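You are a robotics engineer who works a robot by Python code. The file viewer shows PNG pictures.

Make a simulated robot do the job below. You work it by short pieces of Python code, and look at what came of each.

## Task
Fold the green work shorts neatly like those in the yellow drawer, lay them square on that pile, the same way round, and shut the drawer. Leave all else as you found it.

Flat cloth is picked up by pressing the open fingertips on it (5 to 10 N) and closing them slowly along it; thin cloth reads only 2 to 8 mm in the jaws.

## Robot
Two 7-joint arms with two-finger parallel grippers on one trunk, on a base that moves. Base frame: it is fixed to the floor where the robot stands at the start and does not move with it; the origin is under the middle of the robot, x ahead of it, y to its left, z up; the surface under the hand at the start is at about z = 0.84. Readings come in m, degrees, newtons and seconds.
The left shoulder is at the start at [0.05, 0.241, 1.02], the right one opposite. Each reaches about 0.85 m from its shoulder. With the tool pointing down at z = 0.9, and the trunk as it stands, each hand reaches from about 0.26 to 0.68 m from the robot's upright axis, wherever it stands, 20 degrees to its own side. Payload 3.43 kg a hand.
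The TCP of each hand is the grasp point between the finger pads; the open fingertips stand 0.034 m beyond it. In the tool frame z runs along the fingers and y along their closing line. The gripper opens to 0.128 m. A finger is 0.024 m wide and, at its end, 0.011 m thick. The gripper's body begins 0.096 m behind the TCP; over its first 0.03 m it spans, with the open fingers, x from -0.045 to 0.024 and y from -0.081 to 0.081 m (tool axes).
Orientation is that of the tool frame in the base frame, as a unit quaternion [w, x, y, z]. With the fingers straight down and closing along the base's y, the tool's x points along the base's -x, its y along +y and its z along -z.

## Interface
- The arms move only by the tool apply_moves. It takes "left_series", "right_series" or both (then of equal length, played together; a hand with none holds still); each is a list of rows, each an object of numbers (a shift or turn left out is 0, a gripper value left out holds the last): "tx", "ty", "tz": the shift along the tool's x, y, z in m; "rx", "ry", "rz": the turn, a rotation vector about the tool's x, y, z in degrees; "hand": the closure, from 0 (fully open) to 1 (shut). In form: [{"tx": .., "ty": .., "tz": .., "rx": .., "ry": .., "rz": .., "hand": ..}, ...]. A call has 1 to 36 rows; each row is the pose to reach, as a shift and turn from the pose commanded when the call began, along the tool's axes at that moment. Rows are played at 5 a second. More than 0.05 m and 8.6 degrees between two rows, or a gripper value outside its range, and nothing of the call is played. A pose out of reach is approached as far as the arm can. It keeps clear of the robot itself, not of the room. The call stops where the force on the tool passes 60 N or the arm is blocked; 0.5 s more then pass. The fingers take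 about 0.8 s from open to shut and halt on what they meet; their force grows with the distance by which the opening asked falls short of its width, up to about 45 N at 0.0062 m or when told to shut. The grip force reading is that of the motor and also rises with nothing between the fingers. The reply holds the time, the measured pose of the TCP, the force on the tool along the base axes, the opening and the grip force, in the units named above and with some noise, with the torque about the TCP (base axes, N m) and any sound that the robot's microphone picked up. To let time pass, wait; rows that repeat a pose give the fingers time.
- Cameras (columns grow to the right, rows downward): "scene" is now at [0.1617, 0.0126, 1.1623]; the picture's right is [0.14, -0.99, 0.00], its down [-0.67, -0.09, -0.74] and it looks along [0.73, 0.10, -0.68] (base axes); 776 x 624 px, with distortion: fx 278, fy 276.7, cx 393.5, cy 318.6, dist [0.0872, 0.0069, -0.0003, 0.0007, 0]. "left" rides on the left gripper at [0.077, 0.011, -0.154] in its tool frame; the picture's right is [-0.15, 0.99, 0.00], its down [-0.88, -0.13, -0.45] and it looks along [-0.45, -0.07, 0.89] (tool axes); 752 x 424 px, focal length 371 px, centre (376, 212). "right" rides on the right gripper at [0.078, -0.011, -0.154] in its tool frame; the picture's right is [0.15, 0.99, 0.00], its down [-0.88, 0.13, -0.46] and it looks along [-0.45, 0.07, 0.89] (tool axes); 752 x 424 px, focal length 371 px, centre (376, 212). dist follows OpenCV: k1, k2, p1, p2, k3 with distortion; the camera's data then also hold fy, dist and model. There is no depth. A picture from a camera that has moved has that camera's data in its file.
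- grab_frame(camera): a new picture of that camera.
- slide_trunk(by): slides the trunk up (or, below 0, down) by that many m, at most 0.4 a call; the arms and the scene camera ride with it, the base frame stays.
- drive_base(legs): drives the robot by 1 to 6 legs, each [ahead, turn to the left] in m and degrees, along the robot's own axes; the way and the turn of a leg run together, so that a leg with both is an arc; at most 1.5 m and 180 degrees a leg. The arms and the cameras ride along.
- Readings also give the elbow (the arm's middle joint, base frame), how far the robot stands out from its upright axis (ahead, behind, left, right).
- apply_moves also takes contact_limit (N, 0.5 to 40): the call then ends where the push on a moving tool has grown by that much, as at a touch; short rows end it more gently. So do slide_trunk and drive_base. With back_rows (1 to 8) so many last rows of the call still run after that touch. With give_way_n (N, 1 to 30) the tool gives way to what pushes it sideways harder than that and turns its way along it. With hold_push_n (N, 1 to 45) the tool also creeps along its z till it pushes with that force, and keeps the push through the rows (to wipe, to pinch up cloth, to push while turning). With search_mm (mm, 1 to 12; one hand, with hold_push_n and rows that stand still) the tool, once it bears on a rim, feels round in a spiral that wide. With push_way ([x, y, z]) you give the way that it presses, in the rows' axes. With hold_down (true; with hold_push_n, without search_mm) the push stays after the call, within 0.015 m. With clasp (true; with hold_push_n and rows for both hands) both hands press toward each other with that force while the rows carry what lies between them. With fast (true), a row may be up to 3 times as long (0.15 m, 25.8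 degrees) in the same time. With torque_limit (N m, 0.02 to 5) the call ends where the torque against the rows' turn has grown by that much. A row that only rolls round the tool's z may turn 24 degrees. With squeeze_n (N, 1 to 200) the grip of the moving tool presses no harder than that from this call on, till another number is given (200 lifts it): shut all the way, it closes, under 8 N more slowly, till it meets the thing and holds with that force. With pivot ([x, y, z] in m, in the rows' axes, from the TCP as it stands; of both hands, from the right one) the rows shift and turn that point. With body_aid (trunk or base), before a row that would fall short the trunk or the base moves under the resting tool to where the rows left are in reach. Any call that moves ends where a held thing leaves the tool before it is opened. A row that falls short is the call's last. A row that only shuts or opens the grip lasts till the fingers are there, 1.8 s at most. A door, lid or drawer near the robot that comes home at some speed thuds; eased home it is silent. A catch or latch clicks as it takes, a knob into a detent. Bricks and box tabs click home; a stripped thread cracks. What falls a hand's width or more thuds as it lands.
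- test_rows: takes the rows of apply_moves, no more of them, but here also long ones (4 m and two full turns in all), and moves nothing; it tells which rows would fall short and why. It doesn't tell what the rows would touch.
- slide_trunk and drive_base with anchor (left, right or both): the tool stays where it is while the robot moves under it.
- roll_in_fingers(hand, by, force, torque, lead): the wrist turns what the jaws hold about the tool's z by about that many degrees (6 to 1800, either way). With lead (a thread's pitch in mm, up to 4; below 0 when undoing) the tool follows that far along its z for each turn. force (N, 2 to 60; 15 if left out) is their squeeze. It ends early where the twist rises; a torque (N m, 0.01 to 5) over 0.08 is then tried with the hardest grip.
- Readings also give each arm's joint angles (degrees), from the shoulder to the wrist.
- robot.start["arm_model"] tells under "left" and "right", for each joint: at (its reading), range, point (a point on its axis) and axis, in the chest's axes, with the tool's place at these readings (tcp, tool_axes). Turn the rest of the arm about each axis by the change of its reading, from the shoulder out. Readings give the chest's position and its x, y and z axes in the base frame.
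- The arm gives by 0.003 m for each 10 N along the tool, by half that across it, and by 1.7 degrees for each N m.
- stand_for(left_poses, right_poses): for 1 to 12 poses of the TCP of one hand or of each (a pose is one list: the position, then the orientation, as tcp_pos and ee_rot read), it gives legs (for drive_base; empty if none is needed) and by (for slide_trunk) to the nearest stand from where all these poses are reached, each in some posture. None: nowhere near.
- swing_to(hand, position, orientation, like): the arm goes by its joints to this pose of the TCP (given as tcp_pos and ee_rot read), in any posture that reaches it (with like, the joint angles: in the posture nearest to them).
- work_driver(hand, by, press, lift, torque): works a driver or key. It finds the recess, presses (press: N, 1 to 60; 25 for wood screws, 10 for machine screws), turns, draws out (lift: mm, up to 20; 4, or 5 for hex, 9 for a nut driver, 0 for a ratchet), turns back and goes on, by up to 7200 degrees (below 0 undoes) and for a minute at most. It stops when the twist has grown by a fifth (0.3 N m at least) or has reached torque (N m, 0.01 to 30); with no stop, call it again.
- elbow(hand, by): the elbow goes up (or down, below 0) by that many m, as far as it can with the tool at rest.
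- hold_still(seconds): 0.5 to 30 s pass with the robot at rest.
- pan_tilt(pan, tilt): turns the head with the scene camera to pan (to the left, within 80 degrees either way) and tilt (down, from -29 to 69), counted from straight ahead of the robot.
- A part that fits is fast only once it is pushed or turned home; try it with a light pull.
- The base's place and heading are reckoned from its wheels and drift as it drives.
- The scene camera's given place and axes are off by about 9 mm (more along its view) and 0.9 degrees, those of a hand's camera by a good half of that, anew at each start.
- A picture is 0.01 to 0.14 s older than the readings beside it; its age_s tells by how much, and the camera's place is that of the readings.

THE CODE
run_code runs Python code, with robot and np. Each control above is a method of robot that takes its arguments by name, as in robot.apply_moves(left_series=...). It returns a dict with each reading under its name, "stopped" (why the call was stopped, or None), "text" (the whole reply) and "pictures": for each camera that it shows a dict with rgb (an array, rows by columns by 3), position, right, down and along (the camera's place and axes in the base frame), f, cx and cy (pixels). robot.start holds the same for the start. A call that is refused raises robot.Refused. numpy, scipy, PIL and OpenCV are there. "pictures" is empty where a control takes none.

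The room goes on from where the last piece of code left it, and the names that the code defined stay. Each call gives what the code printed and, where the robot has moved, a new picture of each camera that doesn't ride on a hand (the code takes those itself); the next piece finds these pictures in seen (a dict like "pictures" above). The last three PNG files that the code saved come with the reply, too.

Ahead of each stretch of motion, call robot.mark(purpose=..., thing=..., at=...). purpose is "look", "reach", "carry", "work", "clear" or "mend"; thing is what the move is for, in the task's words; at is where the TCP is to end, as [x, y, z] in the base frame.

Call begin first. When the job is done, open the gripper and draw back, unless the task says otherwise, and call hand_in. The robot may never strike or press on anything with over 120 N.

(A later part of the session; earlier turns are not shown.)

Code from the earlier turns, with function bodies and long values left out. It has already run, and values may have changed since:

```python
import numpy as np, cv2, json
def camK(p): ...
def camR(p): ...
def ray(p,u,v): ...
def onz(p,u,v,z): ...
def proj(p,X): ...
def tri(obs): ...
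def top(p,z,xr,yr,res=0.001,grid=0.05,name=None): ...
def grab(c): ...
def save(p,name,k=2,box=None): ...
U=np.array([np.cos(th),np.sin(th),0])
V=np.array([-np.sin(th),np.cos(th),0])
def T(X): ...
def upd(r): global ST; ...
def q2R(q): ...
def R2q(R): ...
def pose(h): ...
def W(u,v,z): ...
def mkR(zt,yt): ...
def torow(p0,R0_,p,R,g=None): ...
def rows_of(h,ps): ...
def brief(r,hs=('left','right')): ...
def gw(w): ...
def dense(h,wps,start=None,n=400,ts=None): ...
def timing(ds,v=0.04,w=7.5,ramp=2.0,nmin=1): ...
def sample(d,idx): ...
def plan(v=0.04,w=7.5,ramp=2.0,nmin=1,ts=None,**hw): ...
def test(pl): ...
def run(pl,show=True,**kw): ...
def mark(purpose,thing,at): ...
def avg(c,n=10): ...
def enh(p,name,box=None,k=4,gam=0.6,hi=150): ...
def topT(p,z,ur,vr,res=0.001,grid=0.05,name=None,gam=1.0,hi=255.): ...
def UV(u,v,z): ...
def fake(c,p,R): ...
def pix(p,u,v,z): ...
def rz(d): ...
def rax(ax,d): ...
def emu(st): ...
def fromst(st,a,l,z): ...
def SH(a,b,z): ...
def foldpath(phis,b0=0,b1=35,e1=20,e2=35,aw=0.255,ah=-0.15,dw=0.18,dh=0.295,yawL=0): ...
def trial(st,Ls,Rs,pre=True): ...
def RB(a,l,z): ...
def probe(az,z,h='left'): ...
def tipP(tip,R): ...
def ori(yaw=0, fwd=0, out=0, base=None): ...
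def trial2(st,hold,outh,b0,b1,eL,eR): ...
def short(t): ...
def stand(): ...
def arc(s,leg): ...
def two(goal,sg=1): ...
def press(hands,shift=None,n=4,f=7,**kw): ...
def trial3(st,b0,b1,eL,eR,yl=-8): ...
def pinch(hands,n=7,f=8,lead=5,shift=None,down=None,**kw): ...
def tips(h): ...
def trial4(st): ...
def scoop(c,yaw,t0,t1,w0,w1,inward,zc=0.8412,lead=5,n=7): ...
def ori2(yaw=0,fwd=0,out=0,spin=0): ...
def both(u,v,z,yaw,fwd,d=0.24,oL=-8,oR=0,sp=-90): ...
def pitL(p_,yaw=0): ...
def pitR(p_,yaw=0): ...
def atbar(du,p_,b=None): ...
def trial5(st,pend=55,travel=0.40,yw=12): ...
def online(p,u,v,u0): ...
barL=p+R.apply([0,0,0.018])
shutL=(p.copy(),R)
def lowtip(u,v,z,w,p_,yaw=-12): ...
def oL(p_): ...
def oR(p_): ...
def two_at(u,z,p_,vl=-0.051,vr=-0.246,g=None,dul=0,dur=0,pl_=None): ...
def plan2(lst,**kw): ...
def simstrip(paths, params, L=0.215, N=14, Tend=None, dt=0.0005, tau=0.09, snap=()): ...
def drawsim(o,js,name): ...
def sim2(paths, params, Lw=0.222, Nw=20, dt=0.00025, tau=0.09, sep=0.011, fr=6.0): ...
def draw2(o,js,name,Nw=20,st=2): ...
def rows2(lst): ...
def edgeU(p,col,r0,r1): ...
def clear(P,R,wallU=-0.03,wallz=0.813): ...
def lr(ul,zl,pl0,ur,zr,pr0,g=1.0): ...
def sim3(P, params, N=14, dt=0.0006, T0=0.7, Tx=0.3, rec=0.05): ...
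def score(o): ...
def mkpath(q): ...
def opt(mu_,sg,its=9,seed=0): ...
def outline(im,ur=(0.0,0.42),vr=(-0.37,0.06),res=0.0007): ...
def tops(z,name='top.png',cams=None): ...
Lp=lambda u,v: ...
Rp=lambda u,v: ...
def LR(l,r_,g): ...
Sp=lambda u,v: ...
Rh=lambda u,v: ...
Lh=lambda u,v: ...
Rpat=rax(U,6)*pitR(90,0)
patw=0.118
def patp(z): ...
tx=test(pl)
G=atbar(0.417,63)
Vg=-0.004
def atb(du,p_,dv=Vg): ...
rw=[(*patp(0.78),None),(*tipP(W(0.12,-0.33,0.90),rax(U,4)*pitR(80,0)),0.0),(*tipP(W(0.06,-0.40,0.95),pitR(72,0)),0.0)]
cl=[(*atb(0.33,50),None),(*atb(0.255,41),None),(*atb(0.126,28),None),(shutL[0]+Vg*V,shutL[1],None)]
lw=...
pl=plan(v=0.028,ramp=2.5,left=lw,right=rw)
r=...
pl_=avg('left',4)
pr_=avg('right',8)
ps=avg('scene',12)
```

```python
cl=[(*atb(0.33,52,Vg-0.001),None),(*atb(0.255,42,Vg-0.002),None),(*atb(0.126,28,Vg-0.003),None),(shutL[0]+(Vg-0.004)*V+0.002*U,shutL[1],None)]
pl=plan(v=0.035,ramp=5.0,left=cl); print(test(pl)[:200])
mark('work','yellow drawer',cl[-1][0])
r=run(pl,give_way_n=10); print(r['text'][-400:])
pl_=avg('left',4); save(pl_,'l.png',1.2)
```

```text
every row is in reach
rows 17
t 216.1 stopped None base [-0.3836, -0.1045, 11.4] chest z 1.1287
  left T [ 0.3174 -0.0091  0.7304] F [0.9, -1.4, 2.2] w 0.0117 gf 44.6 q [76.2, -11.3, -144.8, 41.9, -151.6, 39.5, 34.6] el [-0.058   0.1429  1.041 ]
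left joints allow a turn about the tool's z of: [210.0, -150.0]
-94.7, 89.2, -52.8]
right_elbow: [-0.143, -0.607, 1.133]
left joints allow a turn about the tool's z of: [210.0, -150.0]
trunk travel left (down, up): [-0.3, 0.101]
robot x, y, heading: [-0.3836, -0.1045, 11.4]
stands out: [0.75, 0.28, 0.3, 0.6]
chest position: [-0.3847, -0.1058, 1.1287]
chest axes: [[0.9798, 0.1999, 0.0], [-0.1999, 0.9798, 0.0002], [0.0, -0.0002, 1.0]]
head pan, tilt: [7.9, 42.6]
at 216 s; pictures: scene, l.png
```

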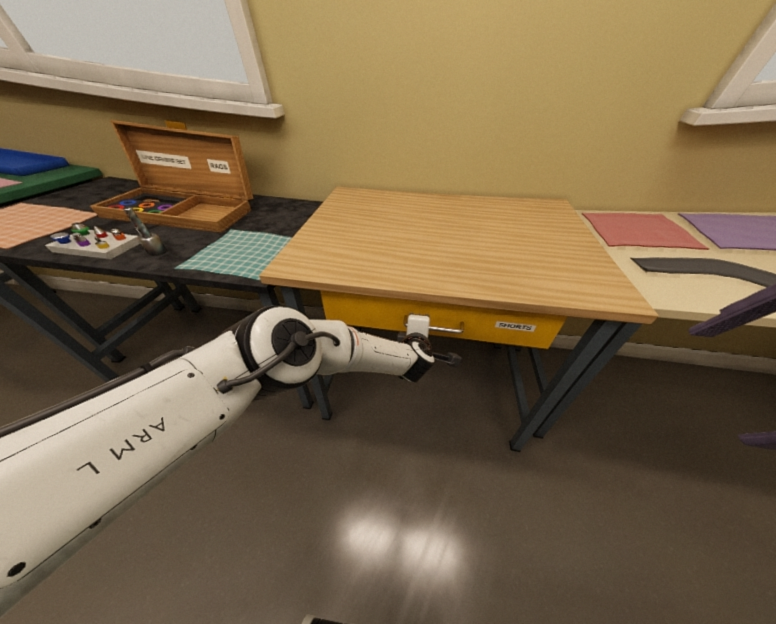

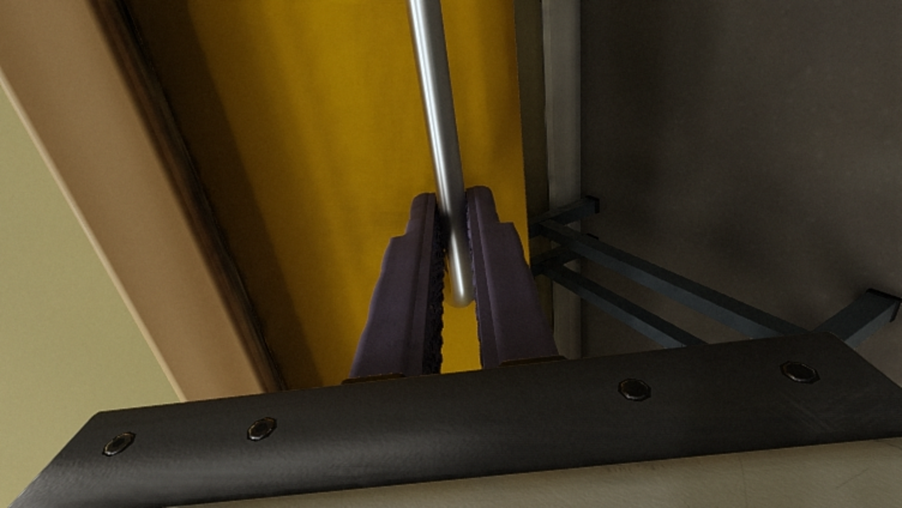

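```python
print([k for k in r.keys() if 'sound' in k or 'hear' in k], [l for l in r['text'].split('\n') if 'click' in l or 'sound' in l])
P0,R0=pose('left')
mark('work','yellow drawer',P0+0.004*U)
r=run({'left':[(P0+d*U,R0,1.0) for d in (0.002,0.004,0.006,0.008,0.010)]},contact_limit=12)
print([l for l in r['text'].split('\n') if 'click' in l or 'sound' in l])
pl_=avg('left',4); save(pl_,'l.png',1.2)
```

```text
[] []
rows 5
t 217.6 stopped stopped in row 5 (left hand): the force on the tool changed by as much as was asked; the commanded pose now lies on the row's line, as far along as the tool got base [-0.3836, -0.1045, 11.4] chest z 1.1294
  left T [ 0.3192 -0.0091  0.7303] F [-3.5, -1.3, 5.1] w 0.0117 gf 44.7 q [74.4, -10.0, -139.9, 40.6, -154.9, 39.8, 31.8] el [-0.0599  0.1484  1.033 ]
left joints allow a turn about the tool's z of: [200.0, -150.0]  |heard: click  |stopped in row 5 (left hand): the force on the tool changed by as much as was asked; the commanded pose now lies on the row's line, as far along as the tool got
['heard: click']
at 218 s; pictures: scene, l.png
```

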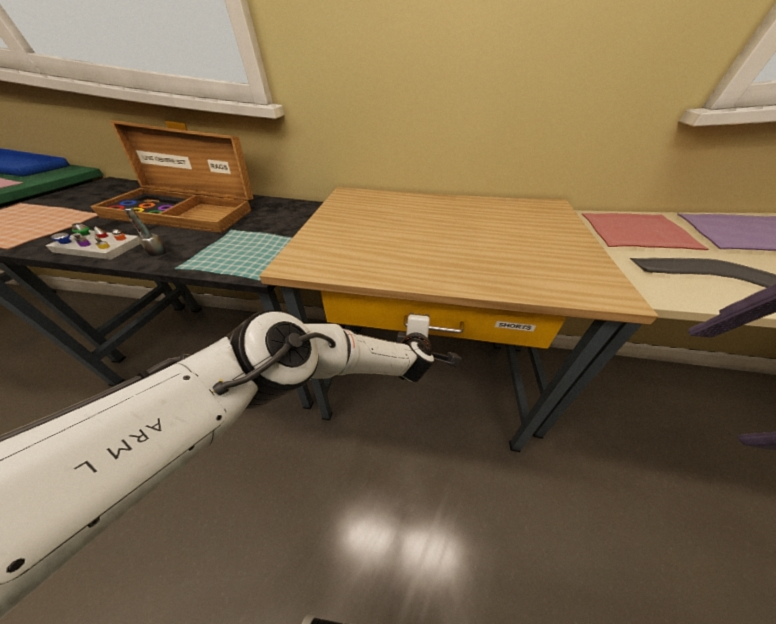

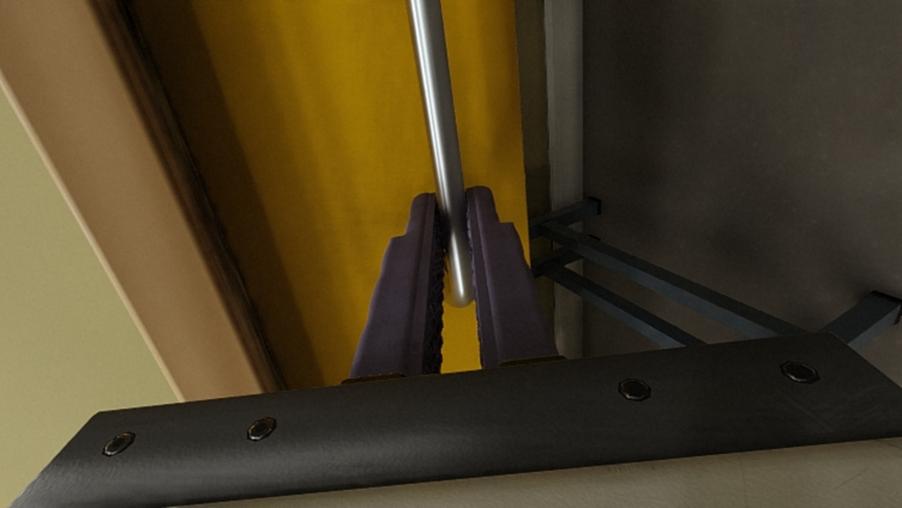

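```python
P0,R0=pose('left')
endL=tipP(W(0.10,0.16,0.86),pitL(45,0))
mark('clear','yellow drawer',endL[0])
r=run({'left':[(P0,R0,gw(0.04))]},show=False); print(r['left_gripper_width'])
pl=plan(v=0.035,ramp=2.5,left=[(P0-R0.apply([0,0,0.055]),R0,gw(0.045)),(*tipP(W(0.20,0.05,0.80),pitL(36)),gw(0.10)),(*endL,0.0)])
tx=test(pl); print(tx[:200])
if 'every row' in tx: r=run(pl)
ps=avg('scene',10); save(ps,'s.png',2)
pl_=avg('left',4); save(pl_,'l.png',1.2)
print('bar',T(onz(ps,434,328.5,0.723)))
save(robot.start['pictures']['scene'],'start.png',1.5)
```

```text
0.0398
every row is in reach
rows 13
t 221.8 stopped None base [-0.3837, -0.1045, 11.4] chest z 1.1292
  left T [0.0776 0.1623 0.8828] F [1.2, -0.1, 0.4] w 0.1265 gf 0.1 q [106.9, 47.0, -127.4, 134.2, -148.6, 68.9, 16.4] el [-0.1287  0.4304  1.182 ]
left joints allow a turn about the tool's z of: [200.0, -210.0]
bar [ 0.3289 -0.0519  0.723 ]
at 222 s; pictures: scene, s.png, l.png, start.png
```

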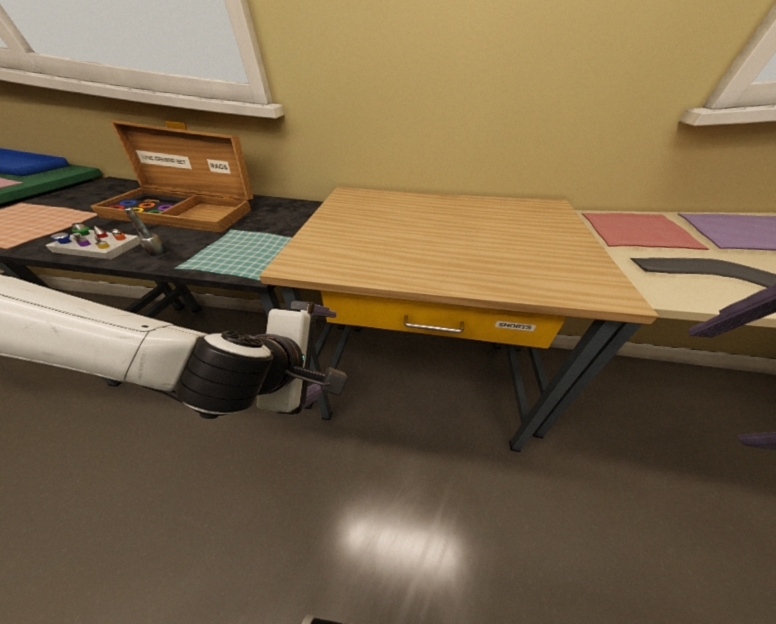

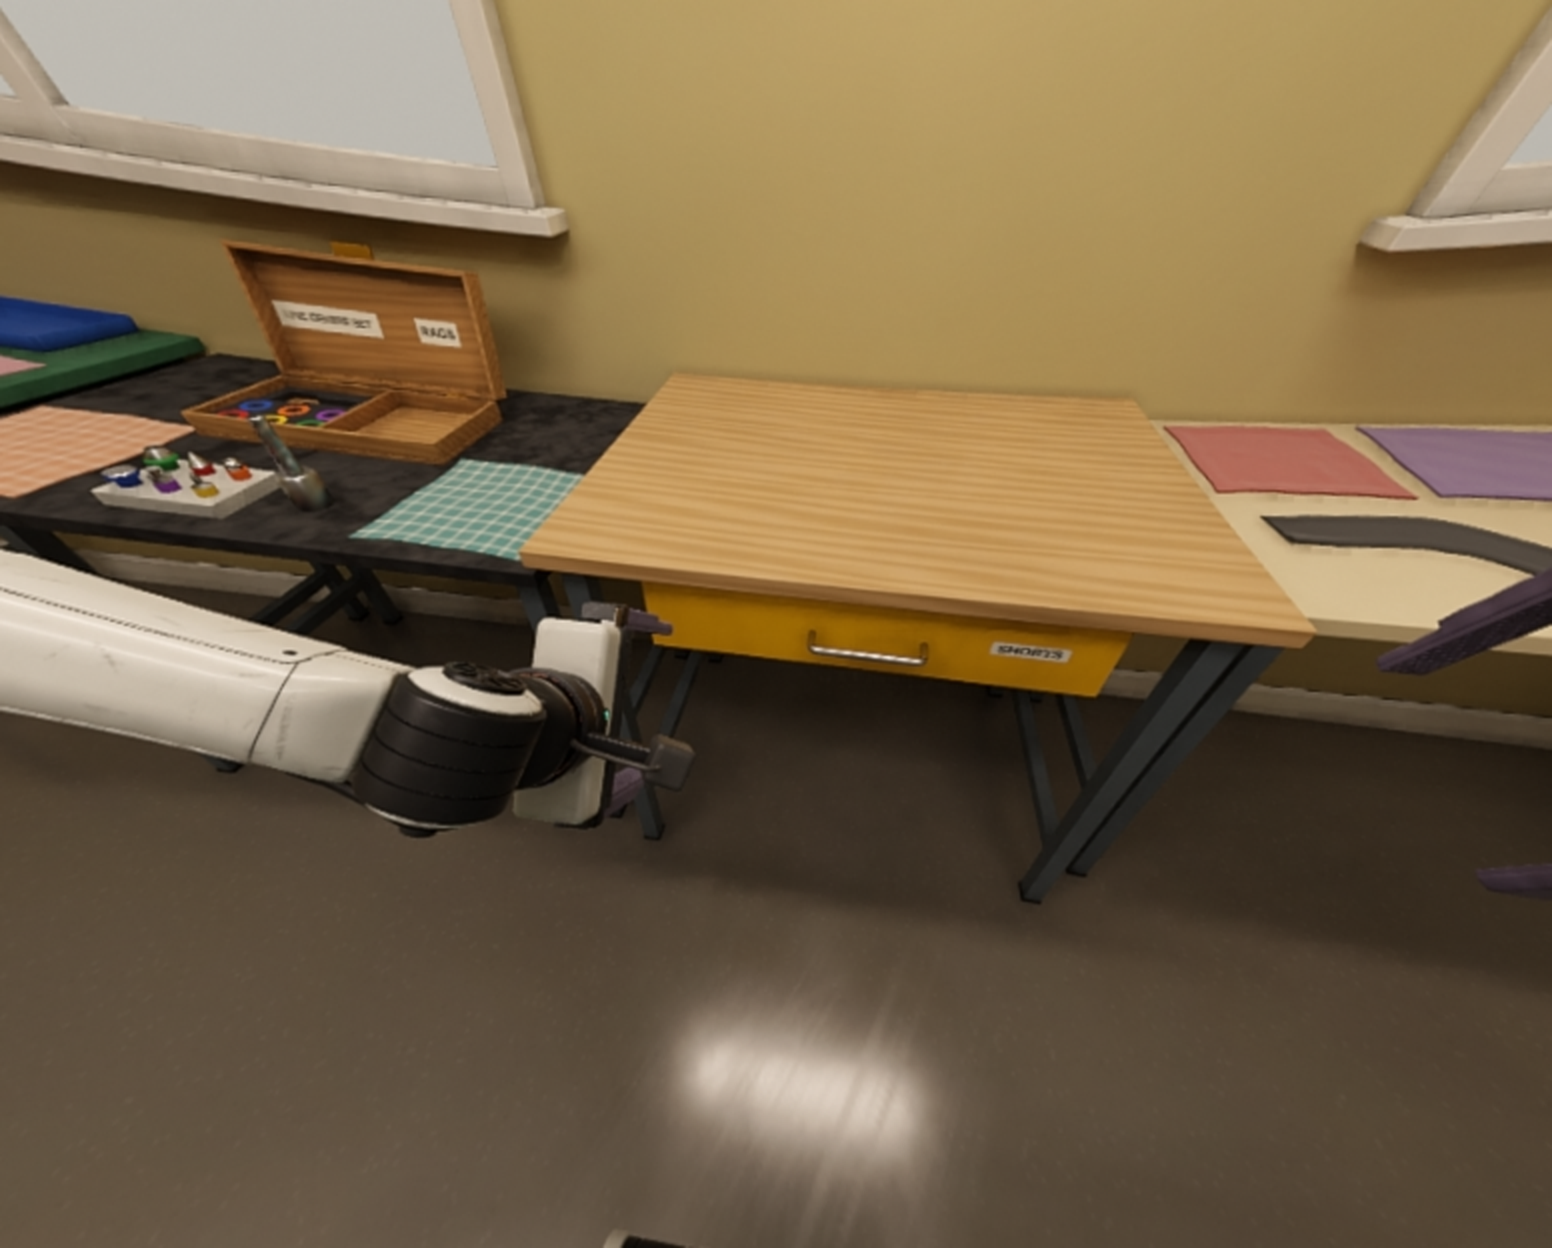

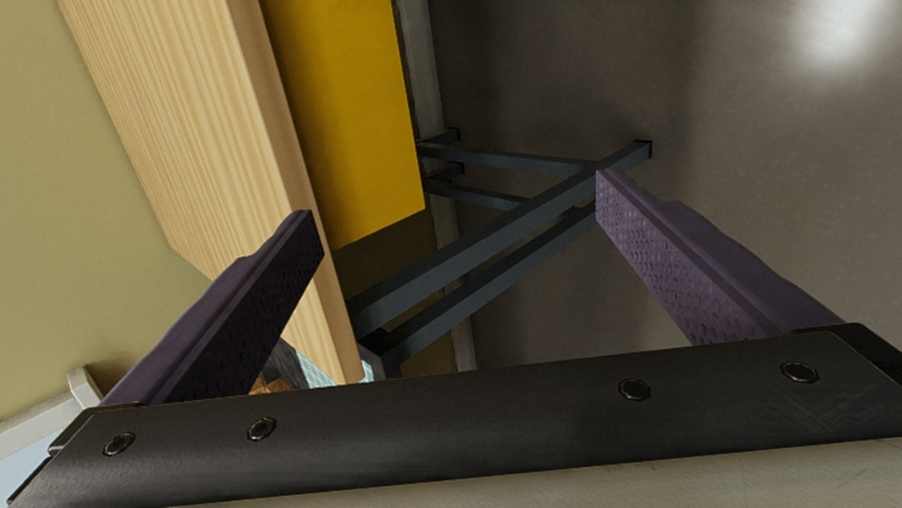

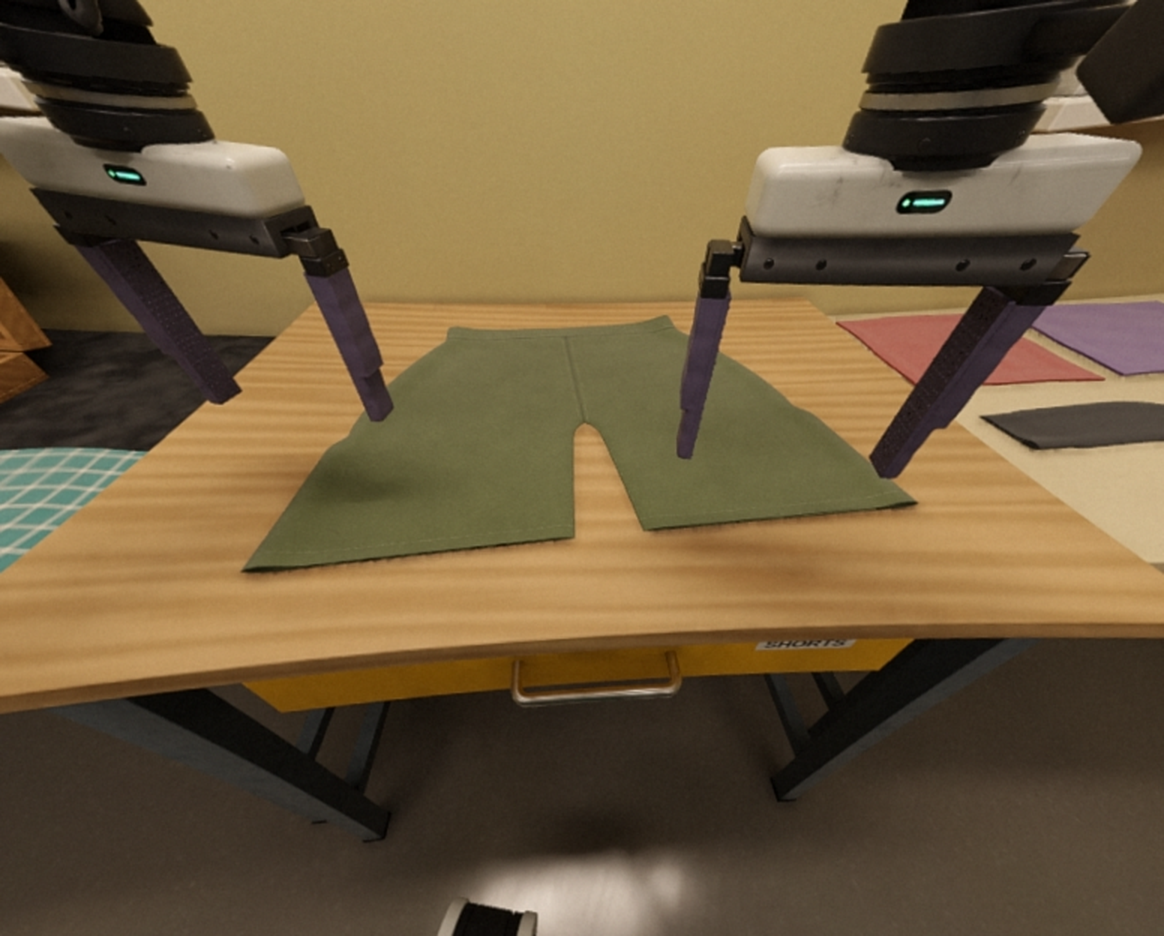

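Request:
hand_in()

```text
Handed in.
```

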